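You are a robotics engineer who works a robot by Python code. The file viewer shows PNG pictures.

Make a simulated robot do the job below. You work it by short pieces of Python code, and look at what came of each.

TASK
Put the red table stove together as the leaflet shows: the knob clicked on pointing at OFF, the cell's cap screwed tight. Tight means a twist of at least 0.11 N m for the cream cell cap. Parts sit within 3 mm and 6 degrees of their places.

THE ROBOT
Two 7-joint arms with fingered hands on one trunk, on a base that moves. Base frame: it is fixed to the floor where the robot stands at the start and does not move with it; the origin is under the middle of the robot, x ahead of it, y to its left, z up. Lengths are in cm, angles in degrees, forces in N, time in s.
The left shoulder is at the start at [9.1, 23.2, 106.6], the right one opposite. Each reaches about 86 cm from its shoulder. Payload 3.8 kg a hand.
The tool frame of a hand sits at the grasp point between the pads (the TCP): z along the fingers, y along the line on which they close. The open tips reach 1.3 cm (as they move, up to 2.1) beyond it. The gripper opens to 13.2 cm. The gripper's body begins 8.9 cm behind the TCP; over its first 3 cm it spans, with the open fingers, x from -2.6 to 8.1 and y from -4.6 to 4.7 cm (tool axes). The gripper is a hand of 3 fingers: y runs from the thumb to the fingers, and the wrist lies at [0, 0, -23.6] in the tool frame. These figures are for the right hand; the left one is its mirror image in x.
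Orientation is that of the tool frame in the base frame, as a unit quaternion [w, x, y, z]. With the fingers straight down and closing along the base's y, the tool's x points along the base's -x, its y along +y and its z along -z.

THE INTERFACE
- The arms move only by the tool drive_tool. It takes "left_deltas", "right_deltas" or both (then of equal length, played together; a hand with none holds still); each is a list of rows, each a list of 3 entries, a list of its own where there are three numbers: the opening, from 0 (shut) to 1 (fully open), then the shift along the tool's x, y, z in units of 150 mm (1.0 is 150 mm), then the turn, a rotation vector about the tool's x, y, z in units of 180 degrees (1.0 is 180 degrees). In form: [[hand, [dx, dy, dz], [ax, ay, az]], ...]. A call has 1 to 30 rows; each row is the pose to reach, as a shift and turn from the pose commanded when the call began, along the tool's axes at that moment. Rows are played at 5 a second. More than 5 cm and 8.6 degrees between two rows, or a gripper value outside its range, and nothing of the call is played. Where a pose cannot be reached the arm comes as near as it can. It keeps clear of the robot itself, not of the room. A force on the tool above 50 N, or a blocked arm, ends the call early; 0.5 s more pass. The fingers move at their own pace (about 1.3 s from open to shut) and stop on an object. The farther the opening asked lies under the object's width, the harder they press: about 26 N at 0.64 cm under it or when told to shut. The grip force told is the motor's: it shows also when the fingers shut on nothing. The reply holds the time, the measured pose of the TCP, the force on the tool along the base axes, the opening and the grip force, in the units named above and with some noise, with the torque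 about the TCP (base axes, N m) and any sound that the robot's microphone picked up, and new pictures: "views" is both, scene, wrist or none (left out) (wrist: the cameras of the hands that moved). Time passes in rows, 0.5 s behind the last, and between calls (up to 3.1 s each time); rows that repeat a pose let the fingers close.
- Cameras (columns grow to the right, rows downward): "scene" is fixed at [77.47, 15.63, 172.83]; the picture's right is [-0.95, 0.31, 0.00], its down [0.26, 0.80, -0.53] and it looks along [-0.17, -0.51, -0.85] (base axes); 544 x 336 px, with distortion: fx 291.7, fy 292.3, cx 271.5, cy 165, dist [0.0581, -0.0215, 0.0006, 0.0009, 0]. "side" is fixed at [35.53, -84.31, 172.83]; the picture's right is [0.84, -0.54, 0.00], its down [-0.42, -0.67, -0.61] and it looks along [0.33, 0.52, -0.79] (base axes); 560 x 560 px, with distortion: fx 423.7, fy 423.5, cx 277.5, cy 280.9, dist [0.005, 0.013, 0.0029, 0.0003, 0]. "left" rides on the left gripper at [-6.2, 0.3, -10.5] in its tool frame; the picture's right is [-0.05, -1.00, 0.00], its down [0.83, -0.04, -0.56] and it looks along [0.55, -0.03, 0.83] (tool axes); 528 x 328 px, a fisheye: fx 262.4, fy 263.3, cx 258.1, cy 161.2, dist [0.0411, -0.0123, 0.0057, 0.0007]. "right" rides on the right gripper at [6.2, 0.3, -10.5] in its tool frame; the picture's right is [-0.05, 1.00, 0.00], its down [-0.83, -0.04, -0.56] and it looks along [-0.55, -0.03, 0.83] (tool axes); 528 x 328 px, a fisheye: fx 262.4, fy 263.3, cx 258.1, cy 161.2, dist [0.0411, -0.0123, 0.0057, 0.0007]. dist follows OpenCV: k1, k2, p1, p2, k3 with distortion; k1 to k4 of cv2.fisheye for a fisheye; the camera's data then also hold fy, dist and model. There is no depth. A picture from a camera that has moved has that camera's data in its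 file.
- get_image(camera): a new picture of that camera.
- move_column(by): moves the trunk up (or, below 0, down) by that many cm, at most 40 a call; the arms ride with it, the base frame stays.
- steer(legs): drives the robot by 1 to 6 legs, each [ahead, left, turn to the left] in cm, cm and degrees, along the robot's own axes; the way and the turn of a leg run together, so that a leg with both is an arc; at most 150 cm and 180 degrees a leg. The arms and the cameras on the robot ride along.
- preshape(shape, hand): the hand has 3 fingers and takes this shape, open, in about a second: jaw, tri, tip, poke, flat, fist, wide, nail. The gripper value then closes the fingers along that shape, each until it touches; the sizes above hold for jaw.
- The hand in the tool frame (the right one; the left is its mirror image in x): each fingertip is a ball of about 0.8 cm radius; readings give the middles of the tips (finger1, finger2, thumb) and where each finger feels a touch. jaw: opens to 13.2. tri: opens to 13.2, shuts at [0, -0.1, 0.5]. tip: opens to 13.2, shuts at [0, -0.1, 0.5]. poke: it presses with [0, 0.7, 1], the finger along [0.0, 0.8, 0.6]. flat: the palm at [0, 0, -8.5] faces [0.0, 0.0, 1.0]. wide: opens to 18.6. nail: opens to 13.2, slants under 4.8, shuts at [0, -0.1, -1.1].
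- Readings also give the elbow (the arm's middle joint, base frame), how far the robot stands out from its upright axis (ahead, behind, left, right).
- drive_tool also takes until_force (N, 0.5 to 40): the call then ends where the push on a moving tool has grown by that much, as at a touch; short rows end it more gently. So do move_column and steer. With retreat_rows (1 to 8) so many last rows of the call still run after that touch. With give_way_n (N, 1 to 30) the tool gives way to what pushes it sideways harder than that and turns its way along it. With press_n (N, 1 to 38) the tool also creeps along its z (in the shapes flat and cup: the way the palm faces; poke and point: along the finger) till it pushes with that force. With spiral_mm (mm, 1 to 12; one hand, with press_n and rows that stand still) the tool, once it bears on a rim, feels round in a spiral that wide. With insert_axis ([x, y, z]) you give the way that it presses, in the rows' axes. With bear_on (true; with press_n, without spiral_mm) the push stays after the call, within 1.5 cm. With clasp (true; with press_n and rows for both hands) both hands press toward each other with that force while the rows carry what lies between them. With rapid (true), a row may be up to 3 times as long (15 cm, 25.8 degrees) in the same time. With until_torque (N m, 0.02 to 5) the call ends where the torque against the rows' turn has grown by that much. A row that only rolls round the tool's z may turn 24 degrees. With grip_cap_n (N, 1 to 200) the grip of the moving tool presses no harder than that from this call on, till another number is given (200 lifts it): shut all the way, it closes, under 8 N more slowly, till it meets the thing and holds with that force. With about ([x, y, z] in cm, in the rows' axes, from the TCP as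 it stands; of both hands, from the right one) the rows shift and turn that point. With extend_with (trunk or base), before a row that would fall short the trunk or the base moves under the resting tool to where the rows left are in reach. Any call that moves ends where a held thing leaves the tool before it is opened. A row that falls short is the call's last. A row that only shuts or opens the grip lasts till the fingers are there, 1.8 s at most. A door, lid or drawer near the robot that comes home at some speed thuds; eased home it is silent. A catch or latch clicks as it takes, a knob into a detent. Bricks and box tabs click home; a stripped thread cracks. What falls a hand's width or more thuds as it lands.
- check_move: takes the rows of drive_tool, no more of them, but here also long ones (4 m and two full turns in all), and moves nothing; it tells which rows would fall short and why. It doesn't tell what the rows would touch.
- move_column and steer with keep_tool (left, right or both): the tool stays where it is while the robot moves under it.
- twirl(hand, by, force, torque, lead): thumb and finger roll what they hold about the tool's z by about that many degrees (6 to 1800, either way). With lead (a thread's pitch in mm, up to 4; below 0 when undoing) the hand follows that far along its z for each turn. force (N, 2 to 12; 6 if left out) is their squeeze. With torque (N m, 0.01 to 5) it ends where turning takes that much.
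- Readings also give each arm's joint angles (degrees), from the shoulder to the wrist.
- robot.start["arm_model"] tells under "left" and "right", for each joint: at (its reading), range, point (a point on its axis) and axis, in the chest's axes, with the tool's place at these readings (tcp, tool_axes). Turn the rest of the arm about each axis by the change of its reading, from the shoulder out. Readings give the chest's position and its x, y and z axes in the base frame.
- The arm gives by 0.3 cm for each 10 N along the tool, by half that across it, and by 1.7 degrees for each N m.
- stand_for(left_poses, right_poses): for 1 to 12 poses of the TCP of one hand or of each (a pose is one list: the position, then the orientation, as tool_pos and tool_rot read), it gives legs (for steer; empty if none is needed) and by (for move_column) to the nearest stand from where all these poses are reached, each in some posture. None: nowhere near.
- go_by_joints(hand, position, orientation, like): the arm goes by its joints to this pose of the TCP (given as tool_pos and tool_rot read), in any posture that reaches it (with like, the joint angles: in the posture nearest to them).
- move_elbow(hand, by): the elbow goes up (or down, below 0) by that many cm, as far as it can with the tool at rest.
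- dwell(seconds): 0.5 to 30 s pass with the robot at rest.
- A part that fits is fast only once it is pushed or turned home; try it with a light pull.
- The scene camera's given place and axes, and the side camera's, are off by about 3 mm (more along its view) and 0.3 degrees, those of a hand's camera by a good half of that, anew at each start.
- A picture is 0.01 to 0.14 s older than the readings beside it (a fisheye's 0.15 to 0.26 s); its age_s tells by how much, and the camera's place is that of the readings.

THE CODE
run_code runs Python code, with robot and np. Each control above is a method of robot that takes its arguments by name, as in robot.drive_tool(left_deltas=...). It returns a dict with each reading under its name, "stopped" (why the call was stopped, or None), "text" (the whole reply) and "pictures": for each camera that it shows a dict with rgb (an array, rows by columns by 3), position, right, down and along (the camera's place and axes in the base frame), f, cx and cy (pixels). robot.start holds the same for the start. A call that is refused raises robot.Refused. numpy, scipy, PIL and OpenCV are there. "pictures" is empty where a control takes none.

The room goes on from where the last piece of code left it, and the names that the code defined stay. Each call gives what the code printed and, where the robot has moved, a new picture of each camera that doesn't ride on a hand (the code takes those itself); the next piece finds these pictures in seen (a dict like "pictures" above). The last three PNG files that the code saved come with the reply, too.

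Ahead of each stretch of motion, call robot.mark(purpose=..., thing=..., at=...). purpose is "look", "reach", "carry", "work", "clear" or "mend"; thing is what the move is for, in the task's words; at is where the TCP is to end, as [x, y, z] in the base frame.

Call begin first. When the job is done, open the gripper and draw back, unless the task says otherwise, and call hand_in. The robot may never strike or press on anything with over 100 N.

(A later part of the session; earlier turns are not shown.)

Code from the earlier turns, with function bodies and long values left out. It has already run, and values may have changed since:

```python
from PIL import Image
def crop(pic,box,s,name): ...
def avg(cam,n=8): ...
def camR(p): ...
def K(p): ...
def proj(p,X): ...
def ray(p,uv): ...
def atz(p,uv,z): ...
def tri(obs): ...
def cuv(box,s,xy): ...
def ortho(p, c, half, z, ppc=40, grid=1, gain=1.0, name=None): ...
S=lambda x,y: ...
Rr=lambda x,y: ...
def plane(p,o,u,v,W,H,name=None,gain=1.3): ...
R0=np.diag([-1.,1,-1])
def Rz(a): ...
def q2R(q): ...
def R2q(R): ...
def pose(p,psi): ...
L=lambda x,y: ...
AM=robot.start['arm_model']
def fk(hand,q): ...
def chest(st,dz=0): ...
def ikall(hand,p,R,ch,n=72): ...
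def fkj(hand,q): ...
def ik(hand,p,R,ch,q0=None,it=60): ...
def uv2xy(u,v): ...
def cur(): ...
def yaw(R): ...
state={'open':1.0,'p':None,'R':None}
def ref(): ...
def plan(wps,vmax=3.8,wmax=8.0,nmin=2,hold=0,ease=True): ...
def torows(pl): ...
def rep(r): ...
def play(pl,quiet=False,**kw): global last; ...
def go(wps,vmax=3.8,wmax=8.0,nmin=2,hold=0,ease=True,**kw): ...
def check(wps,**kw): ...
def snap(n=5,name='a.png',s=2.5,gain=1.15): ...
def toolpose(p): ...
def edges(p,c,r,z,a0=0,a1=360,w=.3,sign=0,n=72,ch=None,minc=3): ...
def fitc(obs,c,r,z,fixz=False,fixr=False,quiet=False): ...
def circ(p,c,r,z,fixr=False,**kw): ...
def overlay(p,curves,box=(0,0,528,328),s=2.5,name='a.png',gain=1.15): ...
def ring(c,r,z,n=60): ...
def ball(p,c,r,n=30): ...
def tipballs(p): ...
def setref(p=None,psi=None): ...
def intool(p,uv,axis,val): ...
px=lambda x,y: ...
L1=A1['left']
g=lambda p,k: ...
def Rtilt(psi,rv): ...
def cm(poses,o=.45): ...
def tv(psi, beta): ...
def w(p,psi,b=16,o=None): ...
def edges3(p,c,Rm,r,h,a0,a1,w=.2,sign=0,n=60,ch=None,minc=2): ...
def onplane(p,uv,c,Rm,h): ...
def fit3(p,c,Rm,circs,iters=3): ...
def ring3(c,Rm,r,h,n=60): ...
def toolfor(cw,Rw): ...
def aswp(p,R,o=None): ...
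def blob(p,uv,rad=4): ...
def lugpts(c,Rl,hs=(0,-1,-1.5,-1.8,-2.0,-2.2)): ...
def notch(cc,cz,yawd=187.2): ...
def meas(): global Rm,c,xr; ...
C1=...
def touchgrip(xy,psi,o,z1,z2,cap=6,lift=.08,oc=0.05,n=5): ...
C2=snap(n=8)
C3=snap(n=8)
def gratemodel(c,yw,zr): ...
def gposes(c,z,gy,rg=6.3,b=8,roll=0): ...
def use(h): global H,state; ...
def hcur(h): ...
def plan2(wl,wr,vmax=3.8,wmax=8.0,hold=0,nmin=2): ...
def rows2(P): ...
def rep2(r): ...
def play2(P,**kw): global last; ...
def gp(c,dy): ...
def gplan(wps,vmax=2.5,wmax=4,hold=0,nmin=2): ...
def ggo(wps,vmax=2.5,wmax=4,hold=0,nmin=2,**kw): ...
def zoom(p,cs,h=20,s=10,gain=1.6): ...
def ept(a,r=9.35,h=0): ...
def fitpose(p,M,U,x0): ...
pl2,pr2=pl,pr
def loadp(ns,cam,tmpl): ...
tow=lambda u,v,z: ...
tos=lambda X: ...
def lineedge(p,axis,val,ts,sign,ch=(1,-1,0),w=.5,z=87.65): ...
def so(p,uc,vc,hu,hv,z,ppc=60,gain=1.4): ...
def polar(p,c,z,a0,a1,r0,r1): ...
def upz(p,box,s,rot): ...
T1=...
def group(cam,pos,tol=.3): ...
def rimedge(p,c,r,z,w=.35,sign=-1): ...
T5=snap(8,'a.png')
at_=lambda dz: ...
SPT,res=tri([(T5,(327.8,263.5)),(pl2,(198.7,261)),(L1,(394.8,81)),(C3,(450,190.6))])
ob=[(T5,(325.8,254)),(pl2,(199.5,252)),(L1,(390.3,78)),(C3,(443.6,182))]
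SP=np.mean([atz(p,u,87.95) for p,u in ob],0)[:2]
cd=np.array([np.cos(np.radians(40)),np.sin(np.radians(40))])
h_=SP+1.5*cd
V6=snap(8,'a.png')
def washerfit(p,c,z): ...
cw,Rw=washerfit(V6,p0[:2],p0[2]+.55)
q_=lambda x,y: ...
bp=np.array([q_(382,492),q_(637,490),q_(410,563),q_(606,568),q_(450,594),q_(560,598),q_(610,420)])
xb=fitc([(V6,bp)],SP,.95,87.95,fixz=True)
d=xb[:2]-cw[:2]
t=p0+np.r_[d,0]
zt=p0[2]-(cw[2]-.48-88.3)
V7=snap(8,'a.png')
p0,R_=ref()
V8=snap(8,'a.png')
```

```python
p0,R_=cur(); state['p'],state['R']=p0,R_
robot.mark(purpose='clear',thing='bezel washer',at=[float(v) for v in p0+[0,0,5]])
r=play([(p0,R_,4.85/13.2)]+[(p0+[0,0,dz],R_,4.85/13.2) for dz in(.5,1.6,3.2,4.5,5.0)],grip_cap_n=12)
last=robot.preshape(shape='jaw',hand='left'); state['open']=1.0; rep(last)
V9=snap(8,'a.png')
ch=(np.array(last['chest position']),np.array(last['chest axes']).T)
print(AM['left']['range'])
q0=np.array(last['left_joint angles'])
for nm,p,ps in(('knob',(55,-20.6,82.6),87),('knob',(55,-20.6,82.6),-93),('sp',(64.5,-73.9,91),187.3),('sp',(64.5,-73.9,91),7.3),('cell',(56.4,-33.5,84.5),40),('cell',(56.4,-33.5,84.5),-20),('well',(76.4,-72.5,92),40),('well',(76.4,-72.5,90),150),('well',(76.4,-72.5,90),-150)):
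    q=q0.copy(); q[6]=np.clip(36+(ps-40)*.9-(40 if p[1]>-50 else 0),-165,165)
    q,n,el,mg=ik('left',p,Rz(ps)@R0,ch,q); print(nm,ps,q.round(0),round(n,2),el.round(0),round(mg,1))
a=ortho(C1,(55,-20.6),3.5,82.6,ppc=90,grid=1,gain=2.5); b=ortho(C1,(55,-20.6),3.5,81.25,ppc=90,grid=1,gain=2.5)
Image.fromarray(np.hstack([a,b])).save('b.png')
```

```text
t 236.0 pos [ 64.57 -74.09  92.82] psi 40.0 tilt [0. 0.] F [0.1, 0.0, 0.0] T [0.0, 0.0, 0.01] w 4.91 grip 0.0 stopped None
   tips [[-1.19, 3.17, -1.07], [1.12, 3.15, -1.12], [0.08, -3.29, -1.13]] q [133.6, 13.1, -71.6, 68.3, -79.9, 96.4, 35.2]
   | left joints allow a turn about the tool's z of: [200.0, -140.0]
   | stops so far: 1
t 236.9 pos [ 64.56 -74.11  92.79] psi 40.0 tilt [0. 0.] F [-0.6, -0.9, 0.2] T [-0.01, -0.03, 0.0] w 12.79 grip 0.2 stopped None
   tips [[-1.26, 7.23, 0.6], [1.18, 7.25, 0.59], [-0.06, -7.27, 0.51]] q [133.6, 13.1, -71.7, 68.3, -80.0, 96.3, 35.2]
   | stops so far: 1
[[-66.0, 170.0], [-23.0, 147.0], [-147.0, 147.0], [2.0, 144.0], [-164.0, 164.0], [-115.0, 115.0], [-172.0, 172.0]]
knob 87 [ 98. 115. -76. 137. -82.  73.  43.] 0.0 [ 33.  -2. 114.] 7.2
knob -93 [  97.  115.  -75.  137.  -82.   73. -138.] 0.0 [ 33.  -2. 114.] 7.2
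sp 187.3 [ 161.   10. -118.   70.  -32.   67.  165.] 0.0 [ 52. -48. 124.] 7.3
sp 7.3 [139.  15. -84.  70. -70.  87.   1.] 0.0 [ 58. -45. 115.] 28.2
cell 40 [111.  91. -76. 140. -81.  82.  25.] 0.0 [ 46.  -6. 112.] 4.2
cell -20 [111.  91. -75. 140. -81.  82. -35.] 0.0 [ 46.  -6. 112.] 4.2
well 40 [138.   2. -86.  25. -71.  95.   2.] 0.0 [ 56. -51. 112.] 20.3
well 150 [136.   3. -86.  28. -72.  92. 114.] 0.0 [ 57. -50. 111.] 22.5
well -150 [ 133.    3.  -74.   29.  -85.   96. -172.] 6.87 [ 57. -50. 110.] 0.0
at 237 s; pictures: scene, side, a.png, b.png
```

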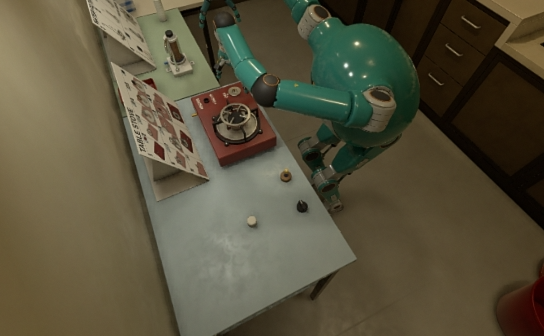

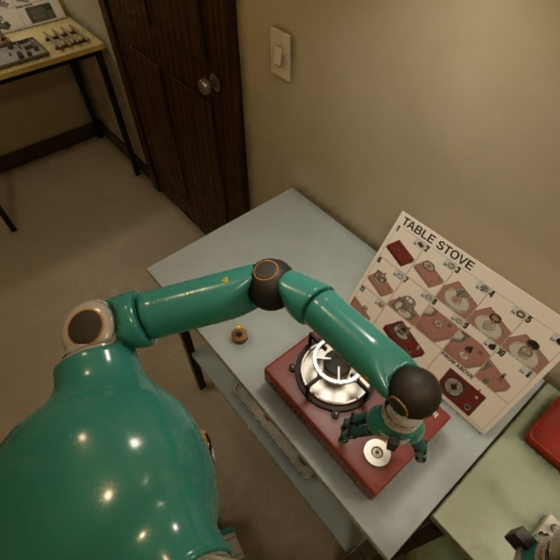

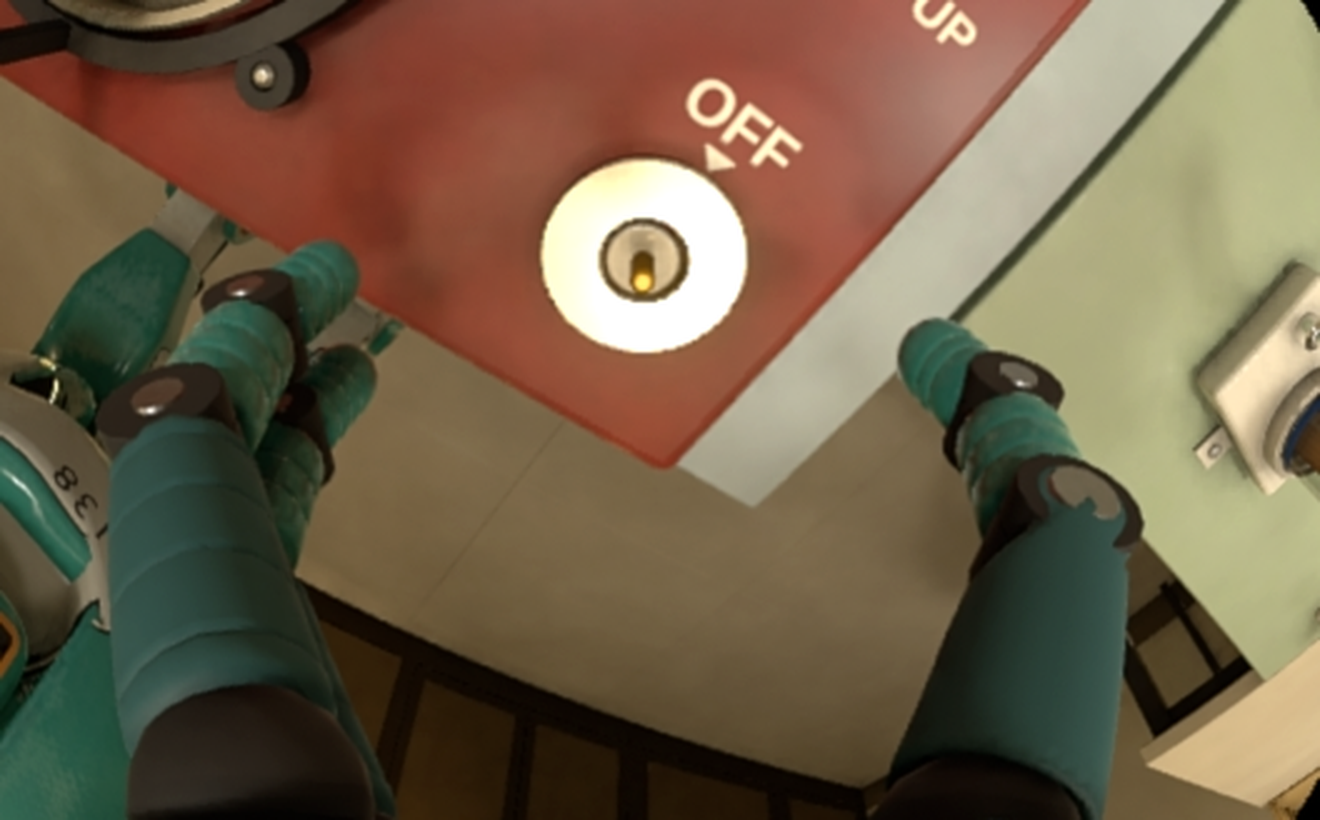

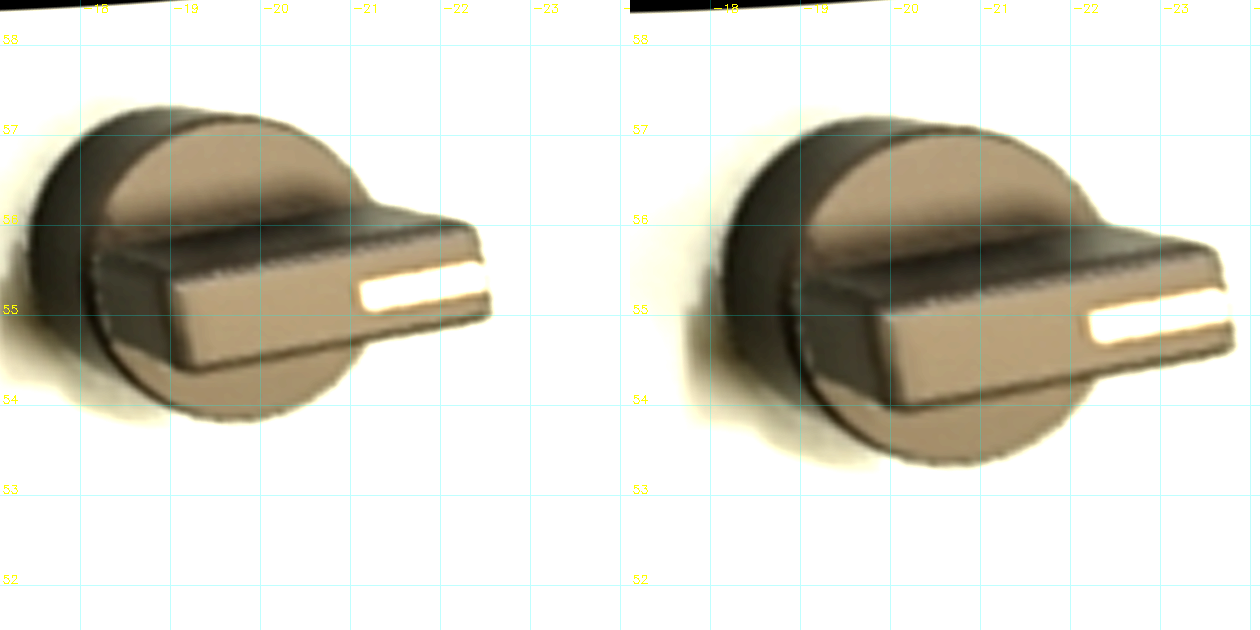

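```python
KN=np.array([55.18,-20.75]); state['p'],state['R']=cur()
wps=[((64.3,-69,97.5),28,.85),((62,-45,97.5),-25,.5),((56.5,-25,92),-72,.3),((KN[0],KN[1],85.6),-80.2,.24)]
c_=check(wps)
if 'every row is in reach' in c_['text']:
    robot.mark(purpose='reach',thing='knob',at=[KN[0],KN[1],82.7])
    r=go(wps,hold=2); K1=snap(8,'a.png')
    p0,_=cur()
    a=ortho(K1,KN,3,82.6,ppc=100,grid=1,gain=2.0); b=ortho(K1,KN,3,81.25,ppc=100,grid=1,gain=2.0)
    Image.fromarray(np.hstack([a,b])).save('b.png')
```

```text
19 rows
every row is in reach
left fingertips at the last pose, as now bent (base frame): [[62.6, -20.6, 85.1], [62.2, -18.2, 85.1], [48.1, -21.8, 85.1]]
t 241.3 pos [ 55.31 -20.56  85.58] psi -80.6 tilt [-0.   0.2] F [0.0, -0.6, -0.2] T [-0.01, 0.0, 0.0] w 3.02 grip 0.0 stopped None
   tips [[-1.14, 2.4, 0.46], [1.25, 2.45, 0.54], [-0.01, -2.38, 0.35]] q [88.8, 116.9, -60.7, 135.5, -75.5, 76.3, -126.9]
   | left_mean force: [-0.41, 0.07, -0.02]
   | left joints allow a turn about the tool's z of: [40.0, -300.0]
   | stops so far: 1
at 241 s; pictures: scene, side, a.png, b.png
```

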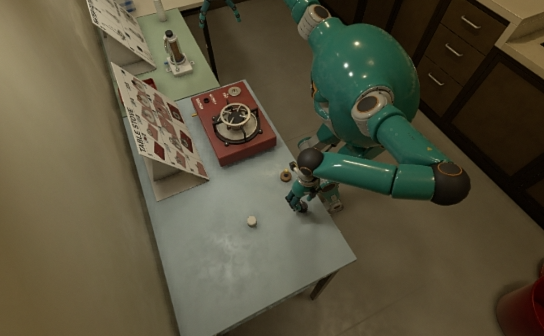

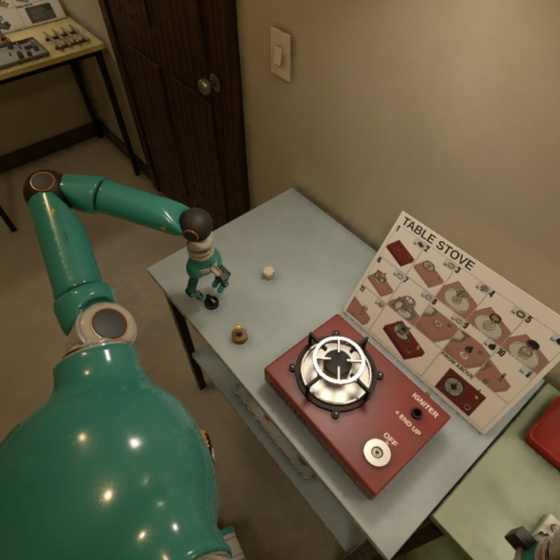

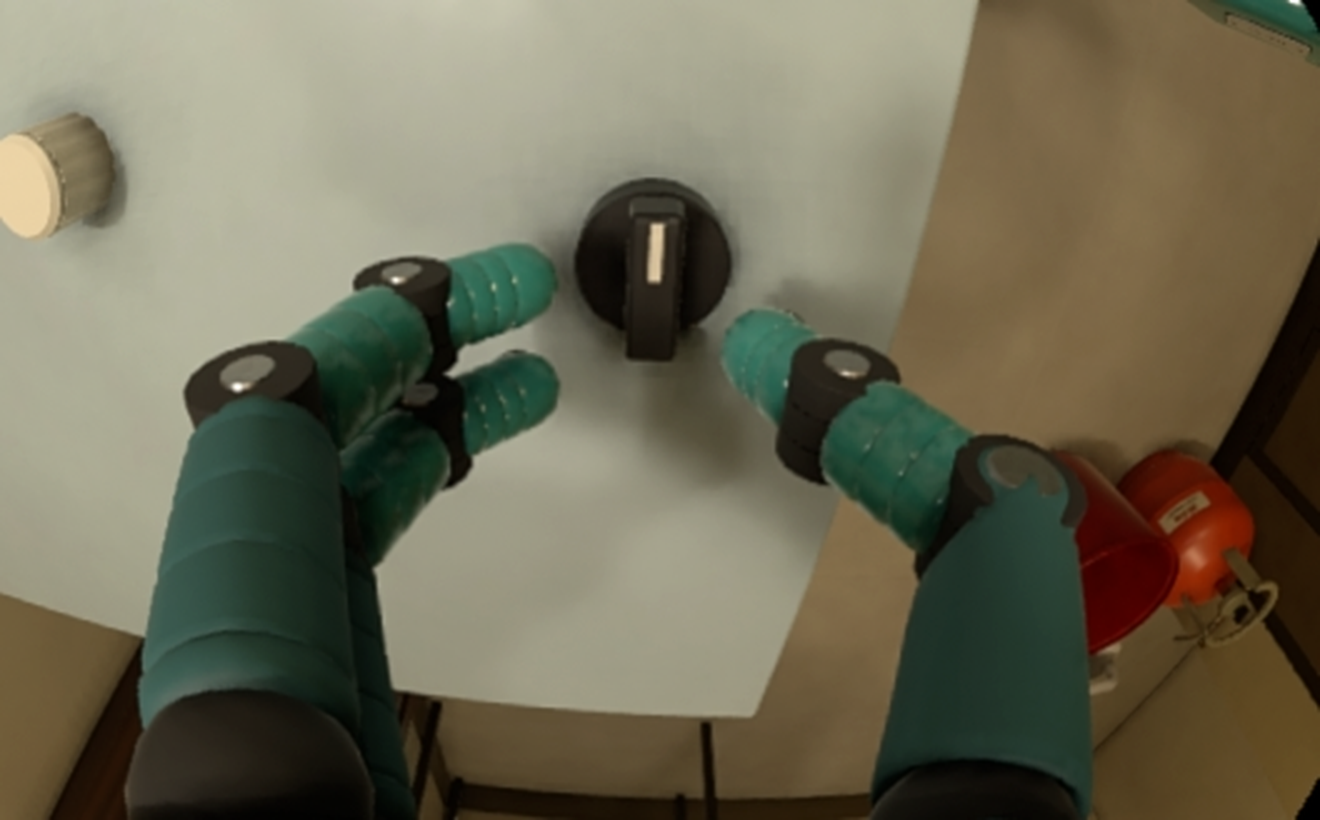

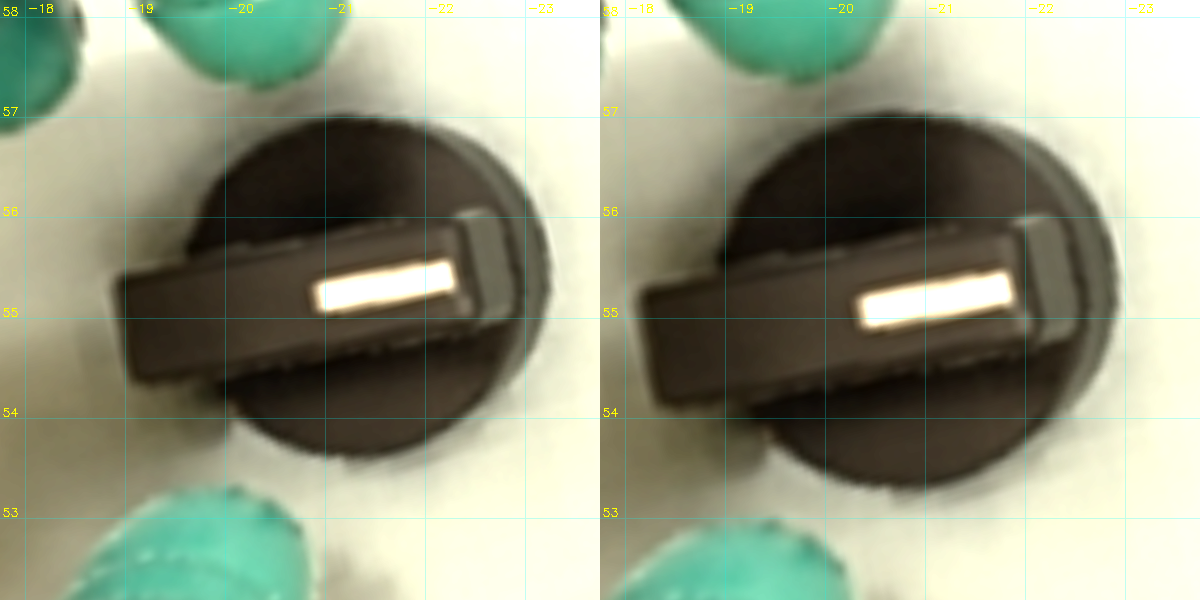

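```python
state['p'],state['R']=cur()
KN=np.array([55.18,-20.73]); c=KN+.05*np.array([np.cos(np.radians(9.5)),np.sin(np.radians(9.5))])
r=go([((c[0],c[1],82.85),-80.5,.15)],vmax=.9,until_force=2.5)
if r['stopped']: state['p'],state['R']=cur()
p0,R_=ref()
r=play([(p0,R_,0.0)]*3,grip_cap_n=8)
K2=snap(6,'a.png')
robot.mark(purpose='carry',thing='knob',at=[64.55,-73.95,91.0])
r=play([(p0+[0,0,dz],R_,0.0) for dz in(.3,.9,1.6,1.6,1.6)])
K3=snap(6,'b.png')
```

```text
t 243.1 pos [ 55.28 -20.77  82.89] psi -80.6 tilt [-0.   0.2] F [0.2, 0.6, 0.1] T [-0.02, -0.02, 0.05] w 2.0 grip 0.0 stopped None
   tips [[-1.16, 1.87, 0.56], [1.28, 1.78, 0.67], [-0.02, -1.88, 0.43]] q [85.7, 115.2, -62.7, 136.2, -79.8, 72.6, -125.1]
   | left joints allow a turn about the tool's z of: [40.0, -290.0]
   | stops so far: 1
t 244.6 pos [ 55.29 -20.76  82.92] psi -80.6 tilt [-0.   0.2] F [-0.2, 1.1, 0.3] T [-0.01, -0.03, 0.0] w 0.88 grip 8.4 stopped None
   tips [[-1.23, 1.16, 0.42], [1.3, 0.99, 0.56], [-0.02, -1.36, 0.39]] q [85.7, 115.2, -62.7, 136.3, -79.8, 72.6, -125.1]
   | left_mean force: [0.26, -0.04, 0.07]
   | left_touch: [[-1.22, 0.56, 0.46], [1.14, 0.45, 0.45], [0.05, -0.62, 0.47]]
   | left joints allow a turn about the tool's z of: [40.0, -290.0]
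   | stops so far: 1
t 245.7 pos [ 55.25 -20.83  84.49] psi -80.6 tilt [0. 0.] F [0.1, 0.1, -0.7] T [0.01, -0.01, 0.0] w 0.87 grip 7.3 stopped None
   tips [[-1.23, 1.16, 0.42], [1.3, 0.99, 0.56], [-0.02, -1.36, 0.39]] q [87.1, 116.1, -60.8, 136.1, -77.1, 74.9, -125.7]
   | left_mean force: [-0.03, 0.3, 0.13]
   | left_touch: [[-1.19, 0.57, 0.48], [1.21, 0.52, 0.51], [0.01, -0.66, 0.38]]
   | left joints allow a turn about the tool's z of: [40.0, -290.0]
   | stops so far: 1
at 246 s; pictures: scene, side, a.png, b.png
```

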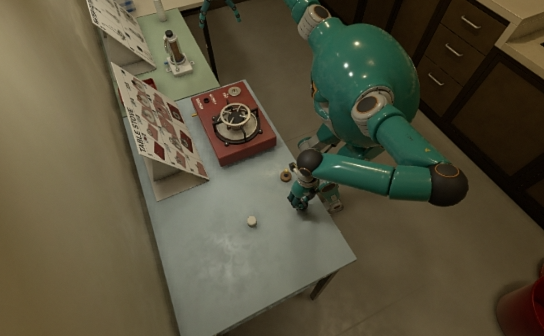

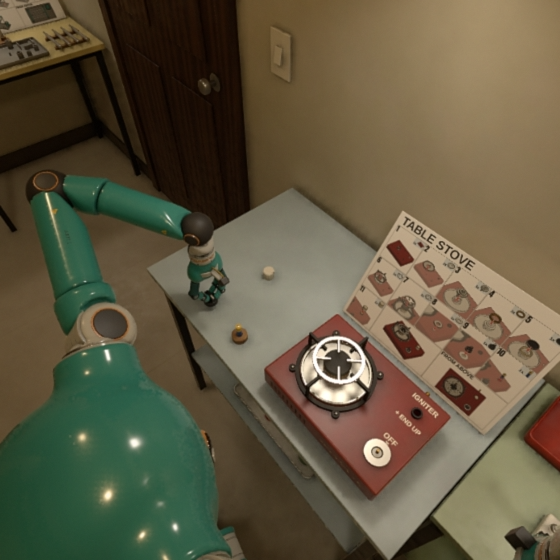

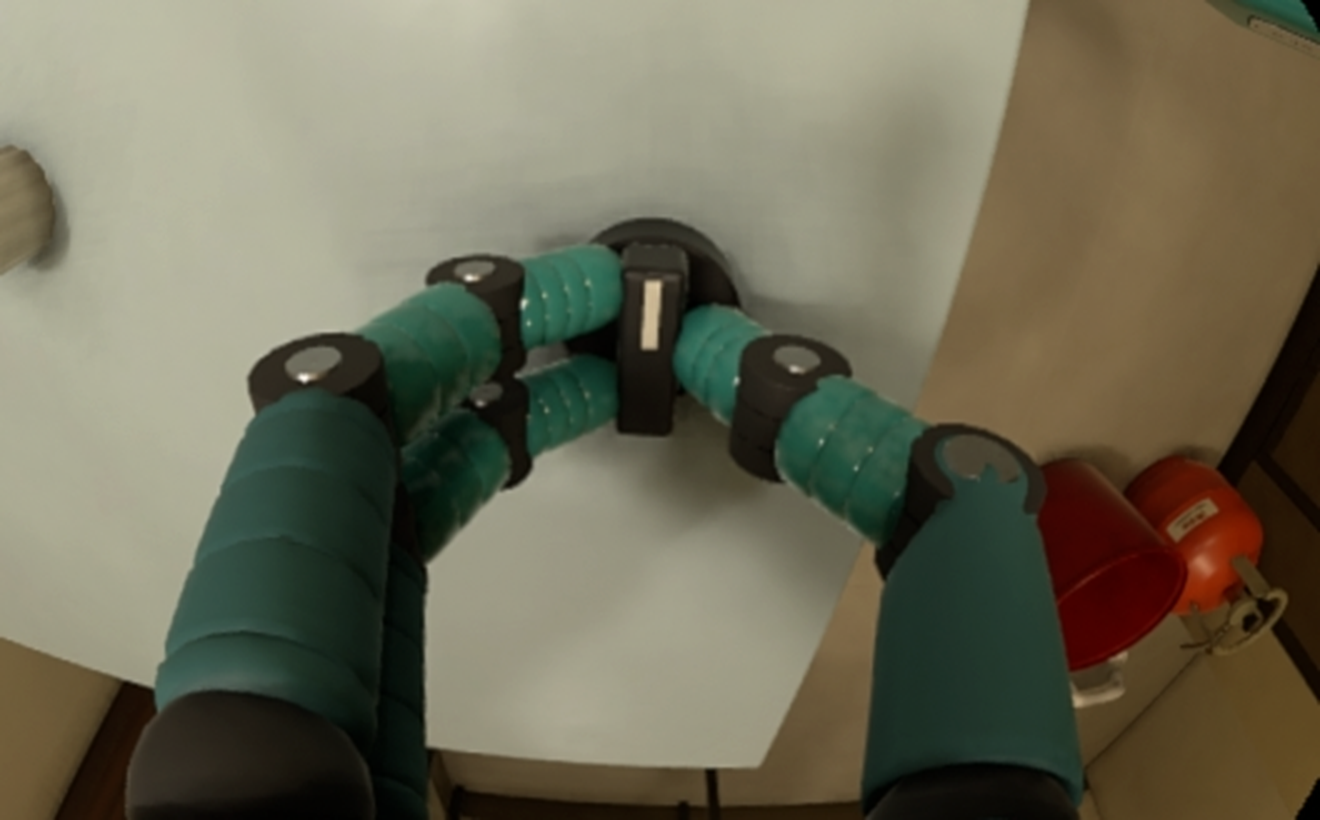

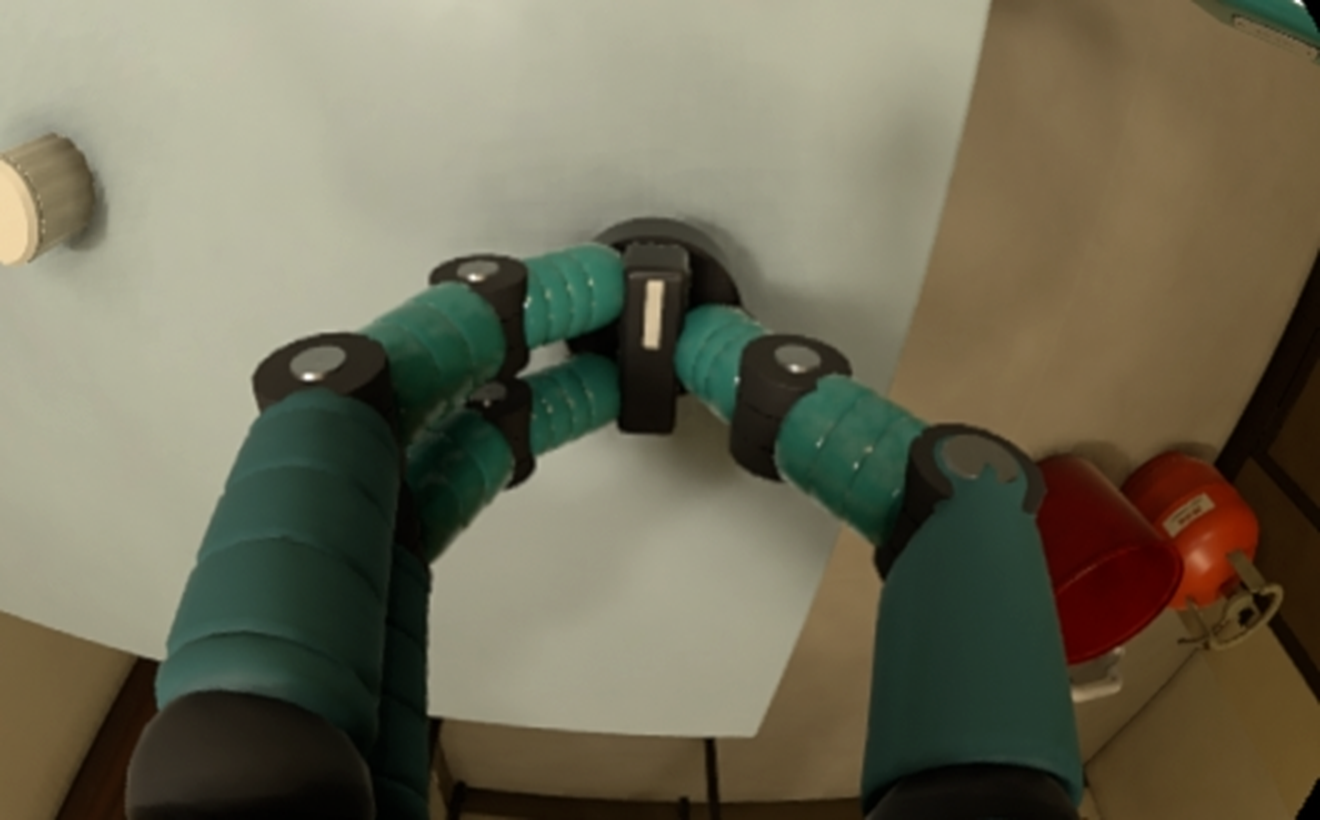

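```python
SP=np.array([64.55,-73.92])
wps=[((56,-23,91),-74,None),((60,-40,99),-42,None),((64,-64,99.2),-3,None),((SP[0],SP[1]+.8,96),6.5,None),((SP[0],SP[1],93.1),7.3,None)]
r=go(wps,vmax=3.6,hold=2)
K4=snap(8,'a.png'); pr=avg('right',8)
crop(np.clip(K4['rgb']*1.5,0,255).astype(np.uint8),(190,50,330,190),8,'b.png')
crop(np.clip(pr['rgb']*1.3,0,255).astype(np.uint8),(208,195,288,275),12,'c.png')
```

```text
t 250.2 pos [ 64.77 -74.    93.08] psi 7.6 tilt [ 0.2 -0.2] F [0.1, 0.6, -0.3] T [-0.03, -0.01, 0.02] w 0.86 grip 8.3 stopped None
   tips [[-1.23, 1.16, 0.42], [1.3, 0.99, 0.56], [-0.02, -1.36, 0.39]] q [135.8, 13.8, -74.5, 68.0, -77.0, 94.7, 2.0]
   | left_mean force: [-0.11, 0.46, -0.16]
   | left_touch: [[-1.21, 0.51, 0.54], [1.21, 0.5, 0.48], [-0.05, -0.65, 0.38]]
   | left joints allow a turn about the tool's z of: [170.0, -190.0]
   | stops so far: 1
at 250 s; pictures: scene, side, a.png, b.png, c.png
```

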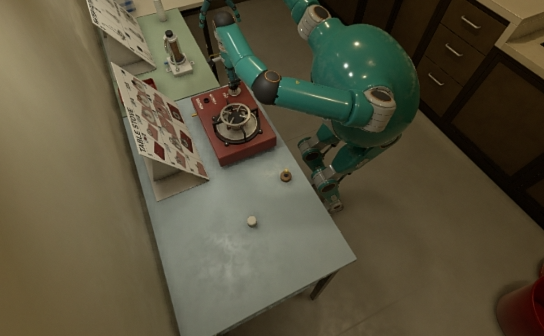

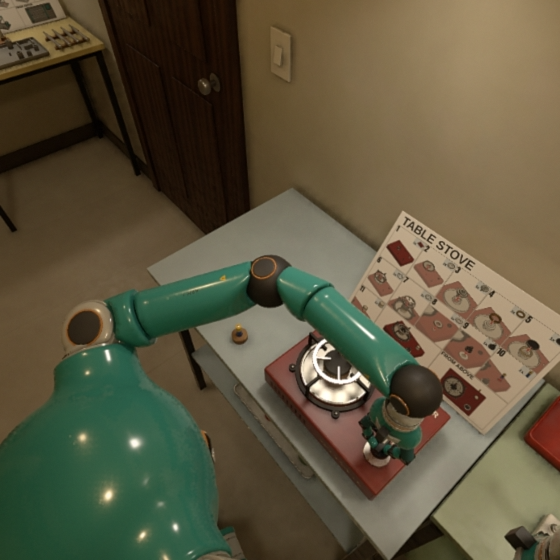

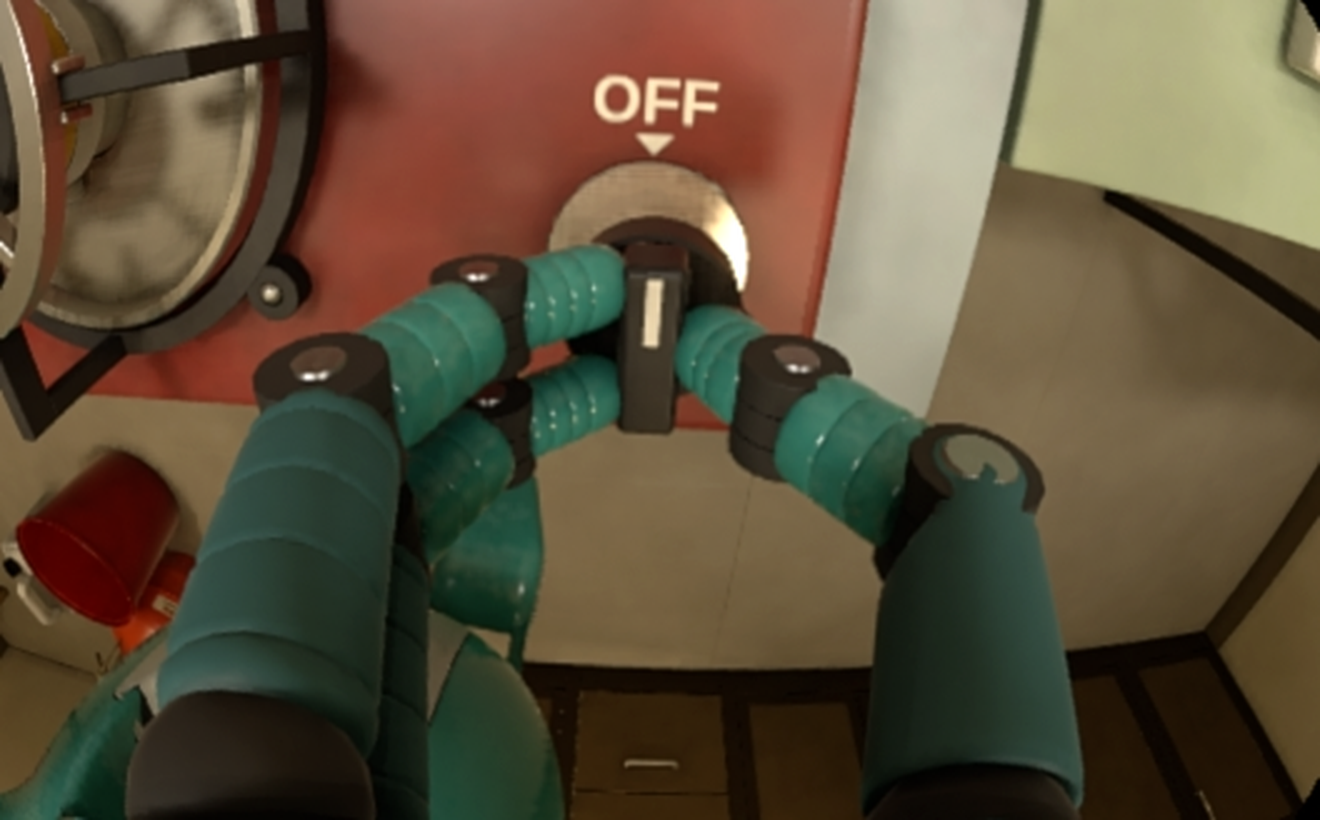

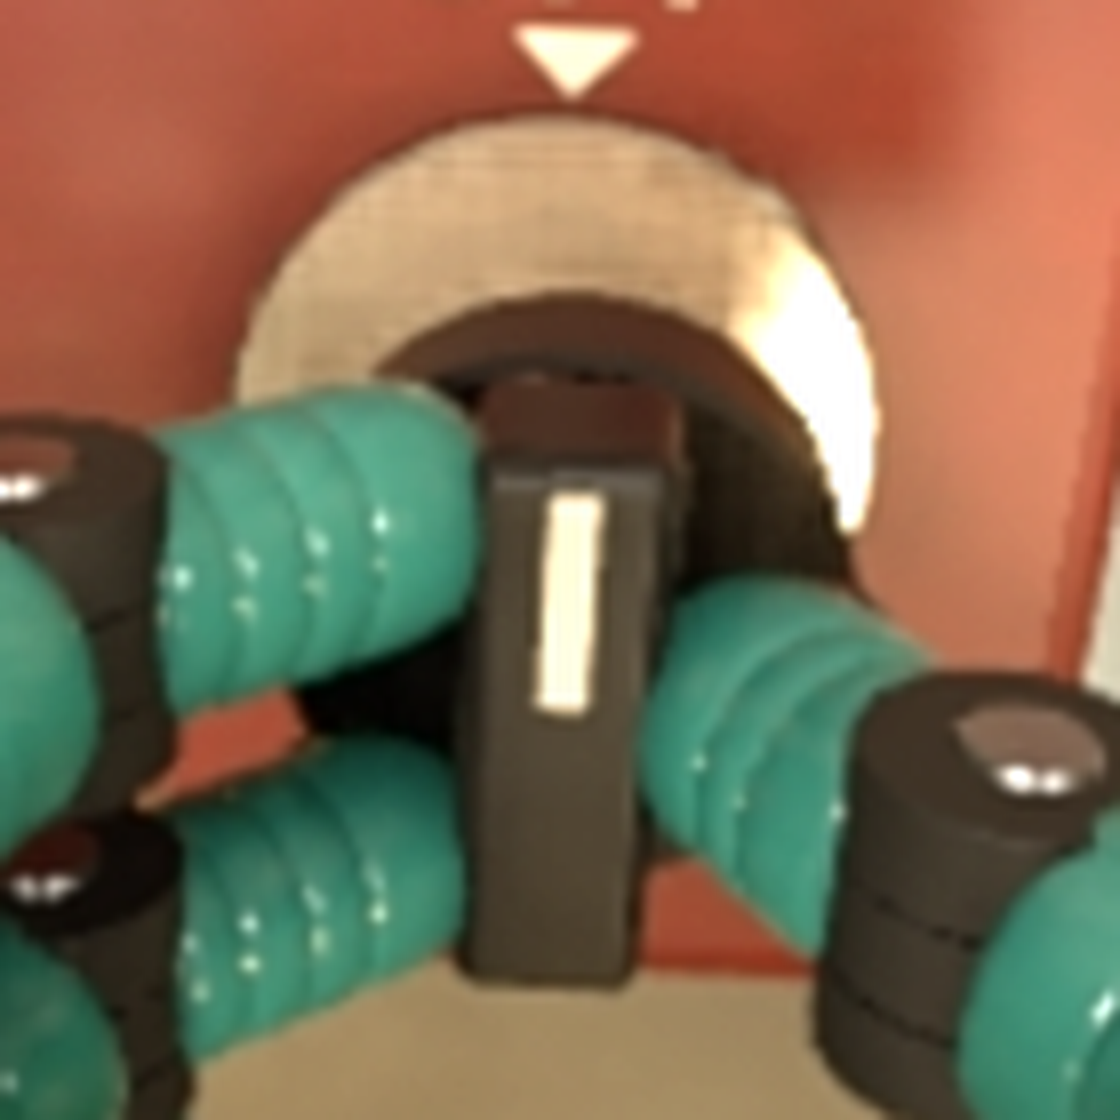

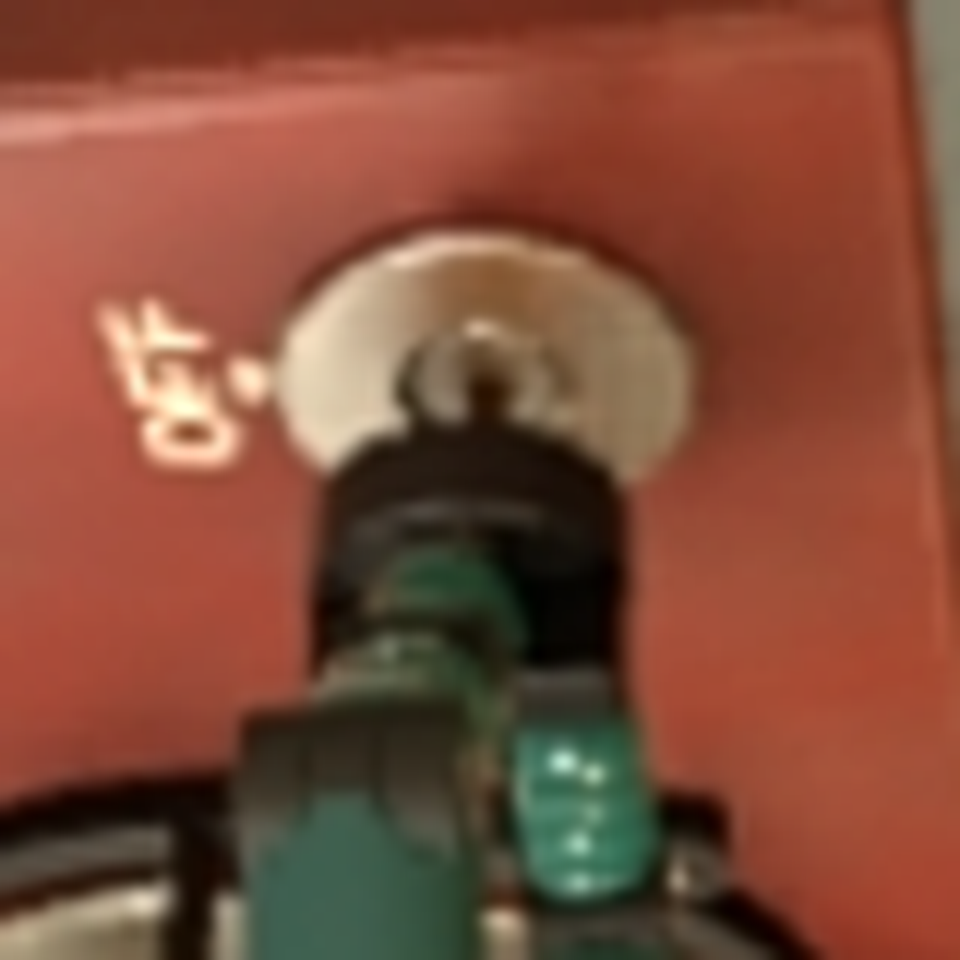

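```python
p0,R_=cur()
# spindle relative to washer (V9)
e=edges(V9,SP,2.6,88.13,0,360,w=.4,sign=-1,ch=(0,1,0),n=90); x9=fitc([(V9,e)],SP,2.6,88.13,fixr=True)
e=edges(V9,x9[:2],.93,x9[3]-.15,0,360,w=.15,sign=-1,ch=(0,1,0),n=60); b9=fitc([(V9,e)],SP,.93,x9[3]-.15,fixz=True)
e=edges(K4,SP,2.6,88.13,-80,90,w=.5,sign=-1,ch=(0,1,0),n=90); xa=fitc([(K4,e)],SP,2.6,88.13,fixz=True); xa2=fitc([(K4,e)],SP,2.6,88.13,fixr=True)
zb=p0[2]-2.93
e=edges(K4,p0[:2],1.87,zb,-55,52,w=.35,sign=1,ch=(0,1,0),n=60); xk=fitc([(K4,e)],p0[:2],1.87,zb,fixz=True); xk2=fitc([(K4,e)],p0[:2],1.87,zb,fixz=True,fixr=True)
q_=lambda x,y:cuv((190,50),8,(x,y))
f0,f1=atz(K4,q_(578,470),zb+2.63),atz(K4,q_(547,987),zb+2.63); print('fin',f0,f1,(f0+f1)/2,np.degrees(np.arctan2(*(f0-f1)[1::-1])))
tri_=atz(K4,q_(573,60),87.65); print('OFF dir',np.degrees(np.arctan2(*(tri_[:2]-xa[:2])[::-1])))
q2=lambda x,y:cuv((208,195),12,(x,y))
print('right cam: washer',(atz(pr,q2(278,375),88.13)+atz(pr,q2(694,375),88.13))/2,'spindle',atz(pr,q2(487,385),88.0))
ks=[atz(pr,q2(313,545),zb+.2),atz(pr,q2(630,545),zb+.2)]; print('knob sides',ks,(ks[0]+ks[1])/2, pr['position'])
```

```text
circle [ 64.551 -73.931   2.6    87.804] n 90 mad 0.007
circle [ 64.524 -73.918   0.923  87.654] n 60 mad 0.008
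circle [ 64.881 -73.861   2.512  88.13 ] n 90 mad 0.014
circle [ 64.676 -73.897   2.6    87.59 ] n 90 mad 0.015
circle [ 64.795 -73.996   1.901  90.15 ] n 60 mad 0.004
circle [ 64.831 -73.997   1.87   90.15 ] n 60 mad 0.007
fin [ 66.4480397  -73.72138874  92.78      ] [ 62.94548473 -74.19641382  92.78      ] [ 64.69676221 -73.95890128  92.78      ] 7.723470112695573
OFF dir 7.660769365157684
right cam: washer [ 64.76167849 -74.35724153  88.13      ] spindle [ 64.76084825 -74.04845815  88.        ]
knob sides [array([ 66.77514231, -73.81152102,  90.35      ]), array([ 63.0122014, -73.7801076,  90.35     ])] [ 64.89367185 -73.79581431  90.35      ] [  62.63 -103.18  114.34]
at 250 s; pictures: none, as the robot has not moved
```

```python
p0,R_=ref(); t=p0+[-.08,.12,0]
robot.mark(purpose='work',thing='knob',at=[64.7,-73.9,91.1])
r=play([(t-[0,0,dz],R_,0.0) for dz in(.2,.45,.62,.77,.92,1.07,1.22,1.37,1.52,1.67,1.82,1.97,2.1,2.25)],until_force=3,grip_cap_n=14)
K5=snap(8,None); pr=avg('right',8)
crop(np.clip(K5['rgb']*1.5,0,255).astype(np.uint8),(190,50,330,190),8,'b.png')
crop(np.clip(pr['rgb']*1.3,0,255).astype(np.uint8),(208,195,288,275),12,'c.png')
```

```text
t 253.4 pos [ 64.51 -73.87  91.  ] psi 7.5 tilt [ 0.1 -0.2] F [-0.9, -0.6, 2.4] T [0.03, 0.0, -0.03] w 0.83 grip 13.7 stopped None
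   tips [[-1.19, 0.95, 0.48], [1.14, 0.96, 0.52], [-0.02, -1.36, 0.39]] q [135.2, 14.2, -76.9, 69.7, -76.7, 92.0, 2.6]
   | left_touch: [[-1.2, 0.51, 0.53], [1.19, 0.54, 0.46], [-0.07, -0.59, 0.35]]
   | left joints allow a turn about the tool's z of: [170.0, -200.0]
   | stops so far: 1
at 253 s; pictures: scene, side, b.png, c.png
```

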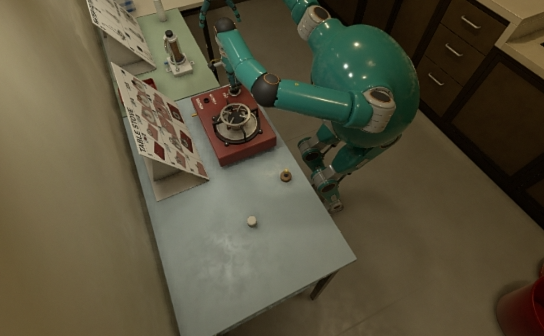

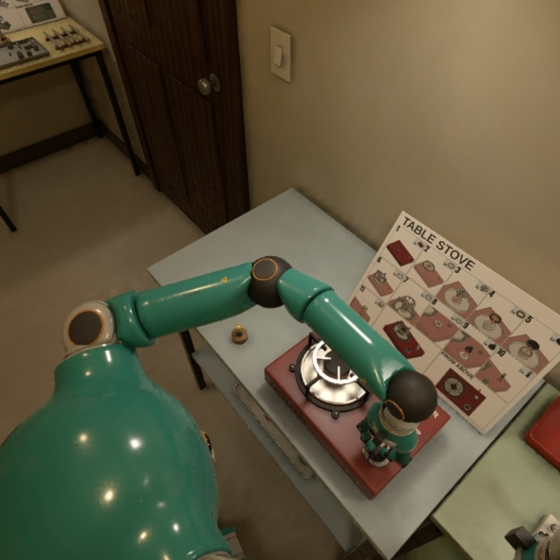

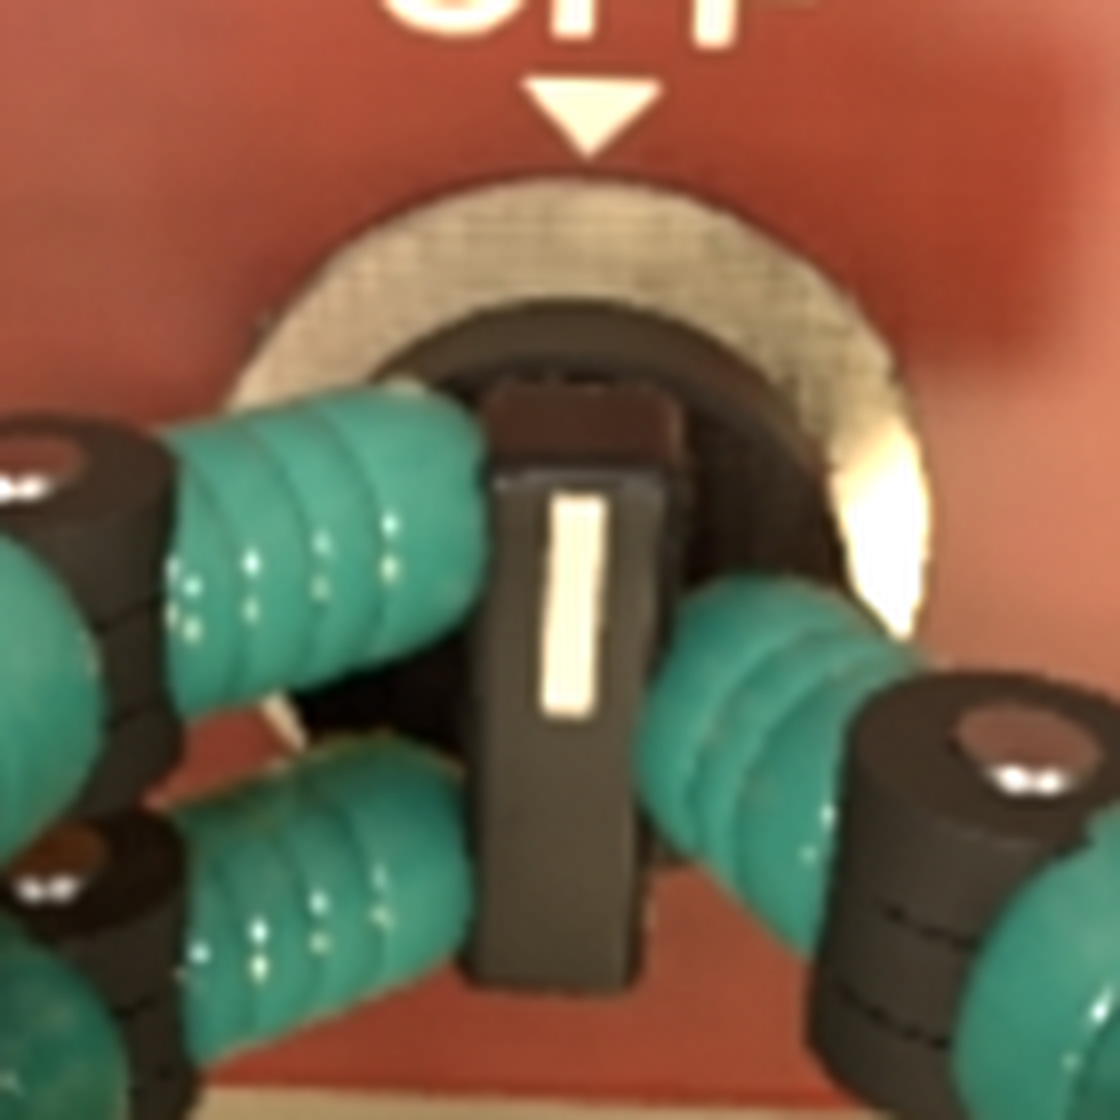

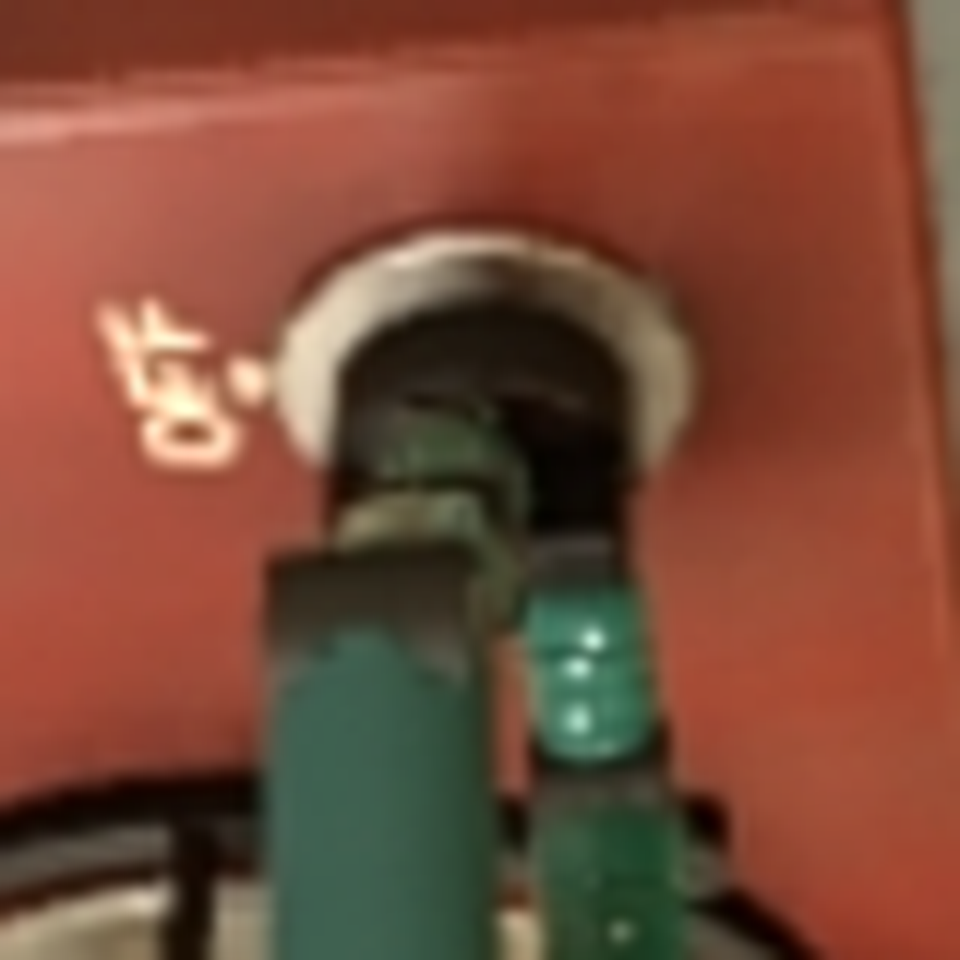

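```python
p0,R_=ref()
r=play([(p0,R_,0.0)]*6,press_n=16,grip_cap_n=20)
K6=snap(8,None); pr=avg('right',8)
crop(np.clip(K6['rgb']*1.5,0,255).astype(np.uint8),(190,50,330,190),8,'b.png')
crop(np.clip(pr['rgb']*1.3,0,255).astype(np.uint8),(208,195,288,275),12,'c.png')
```

```text
t 254.8 pos [ 64.62 -73.75  90.89] psi 7.6 tilt [-0.1 -0.5] F [-2.5, 0.5, 14.8] T [-0.01, 0.02, 0.01] w 0.94 grip 19.4 stopped None
   tips [[-1.19, 0.95, 0.48], [1.21, 0.99, 0.37], [0.03, -1.29, 0.4]] q [134.9, 14.2, -76.9, 69.9, -77.0, 91.7, 2.7]
   | left_mean force: [-1.94, 0.63, 12.52]
   | left_touch: [[-1.09, 0.53, 0.59], [1.18, 0.47, 0.53], [-0.03, -0.74, 0.52]]
   | left joints allow a turn about the tool's z of: [170.0, -200.0]
   | heard: snap
   | stops so far: 1
at 255 s; pictures: scene, side, b.png, c.png
```

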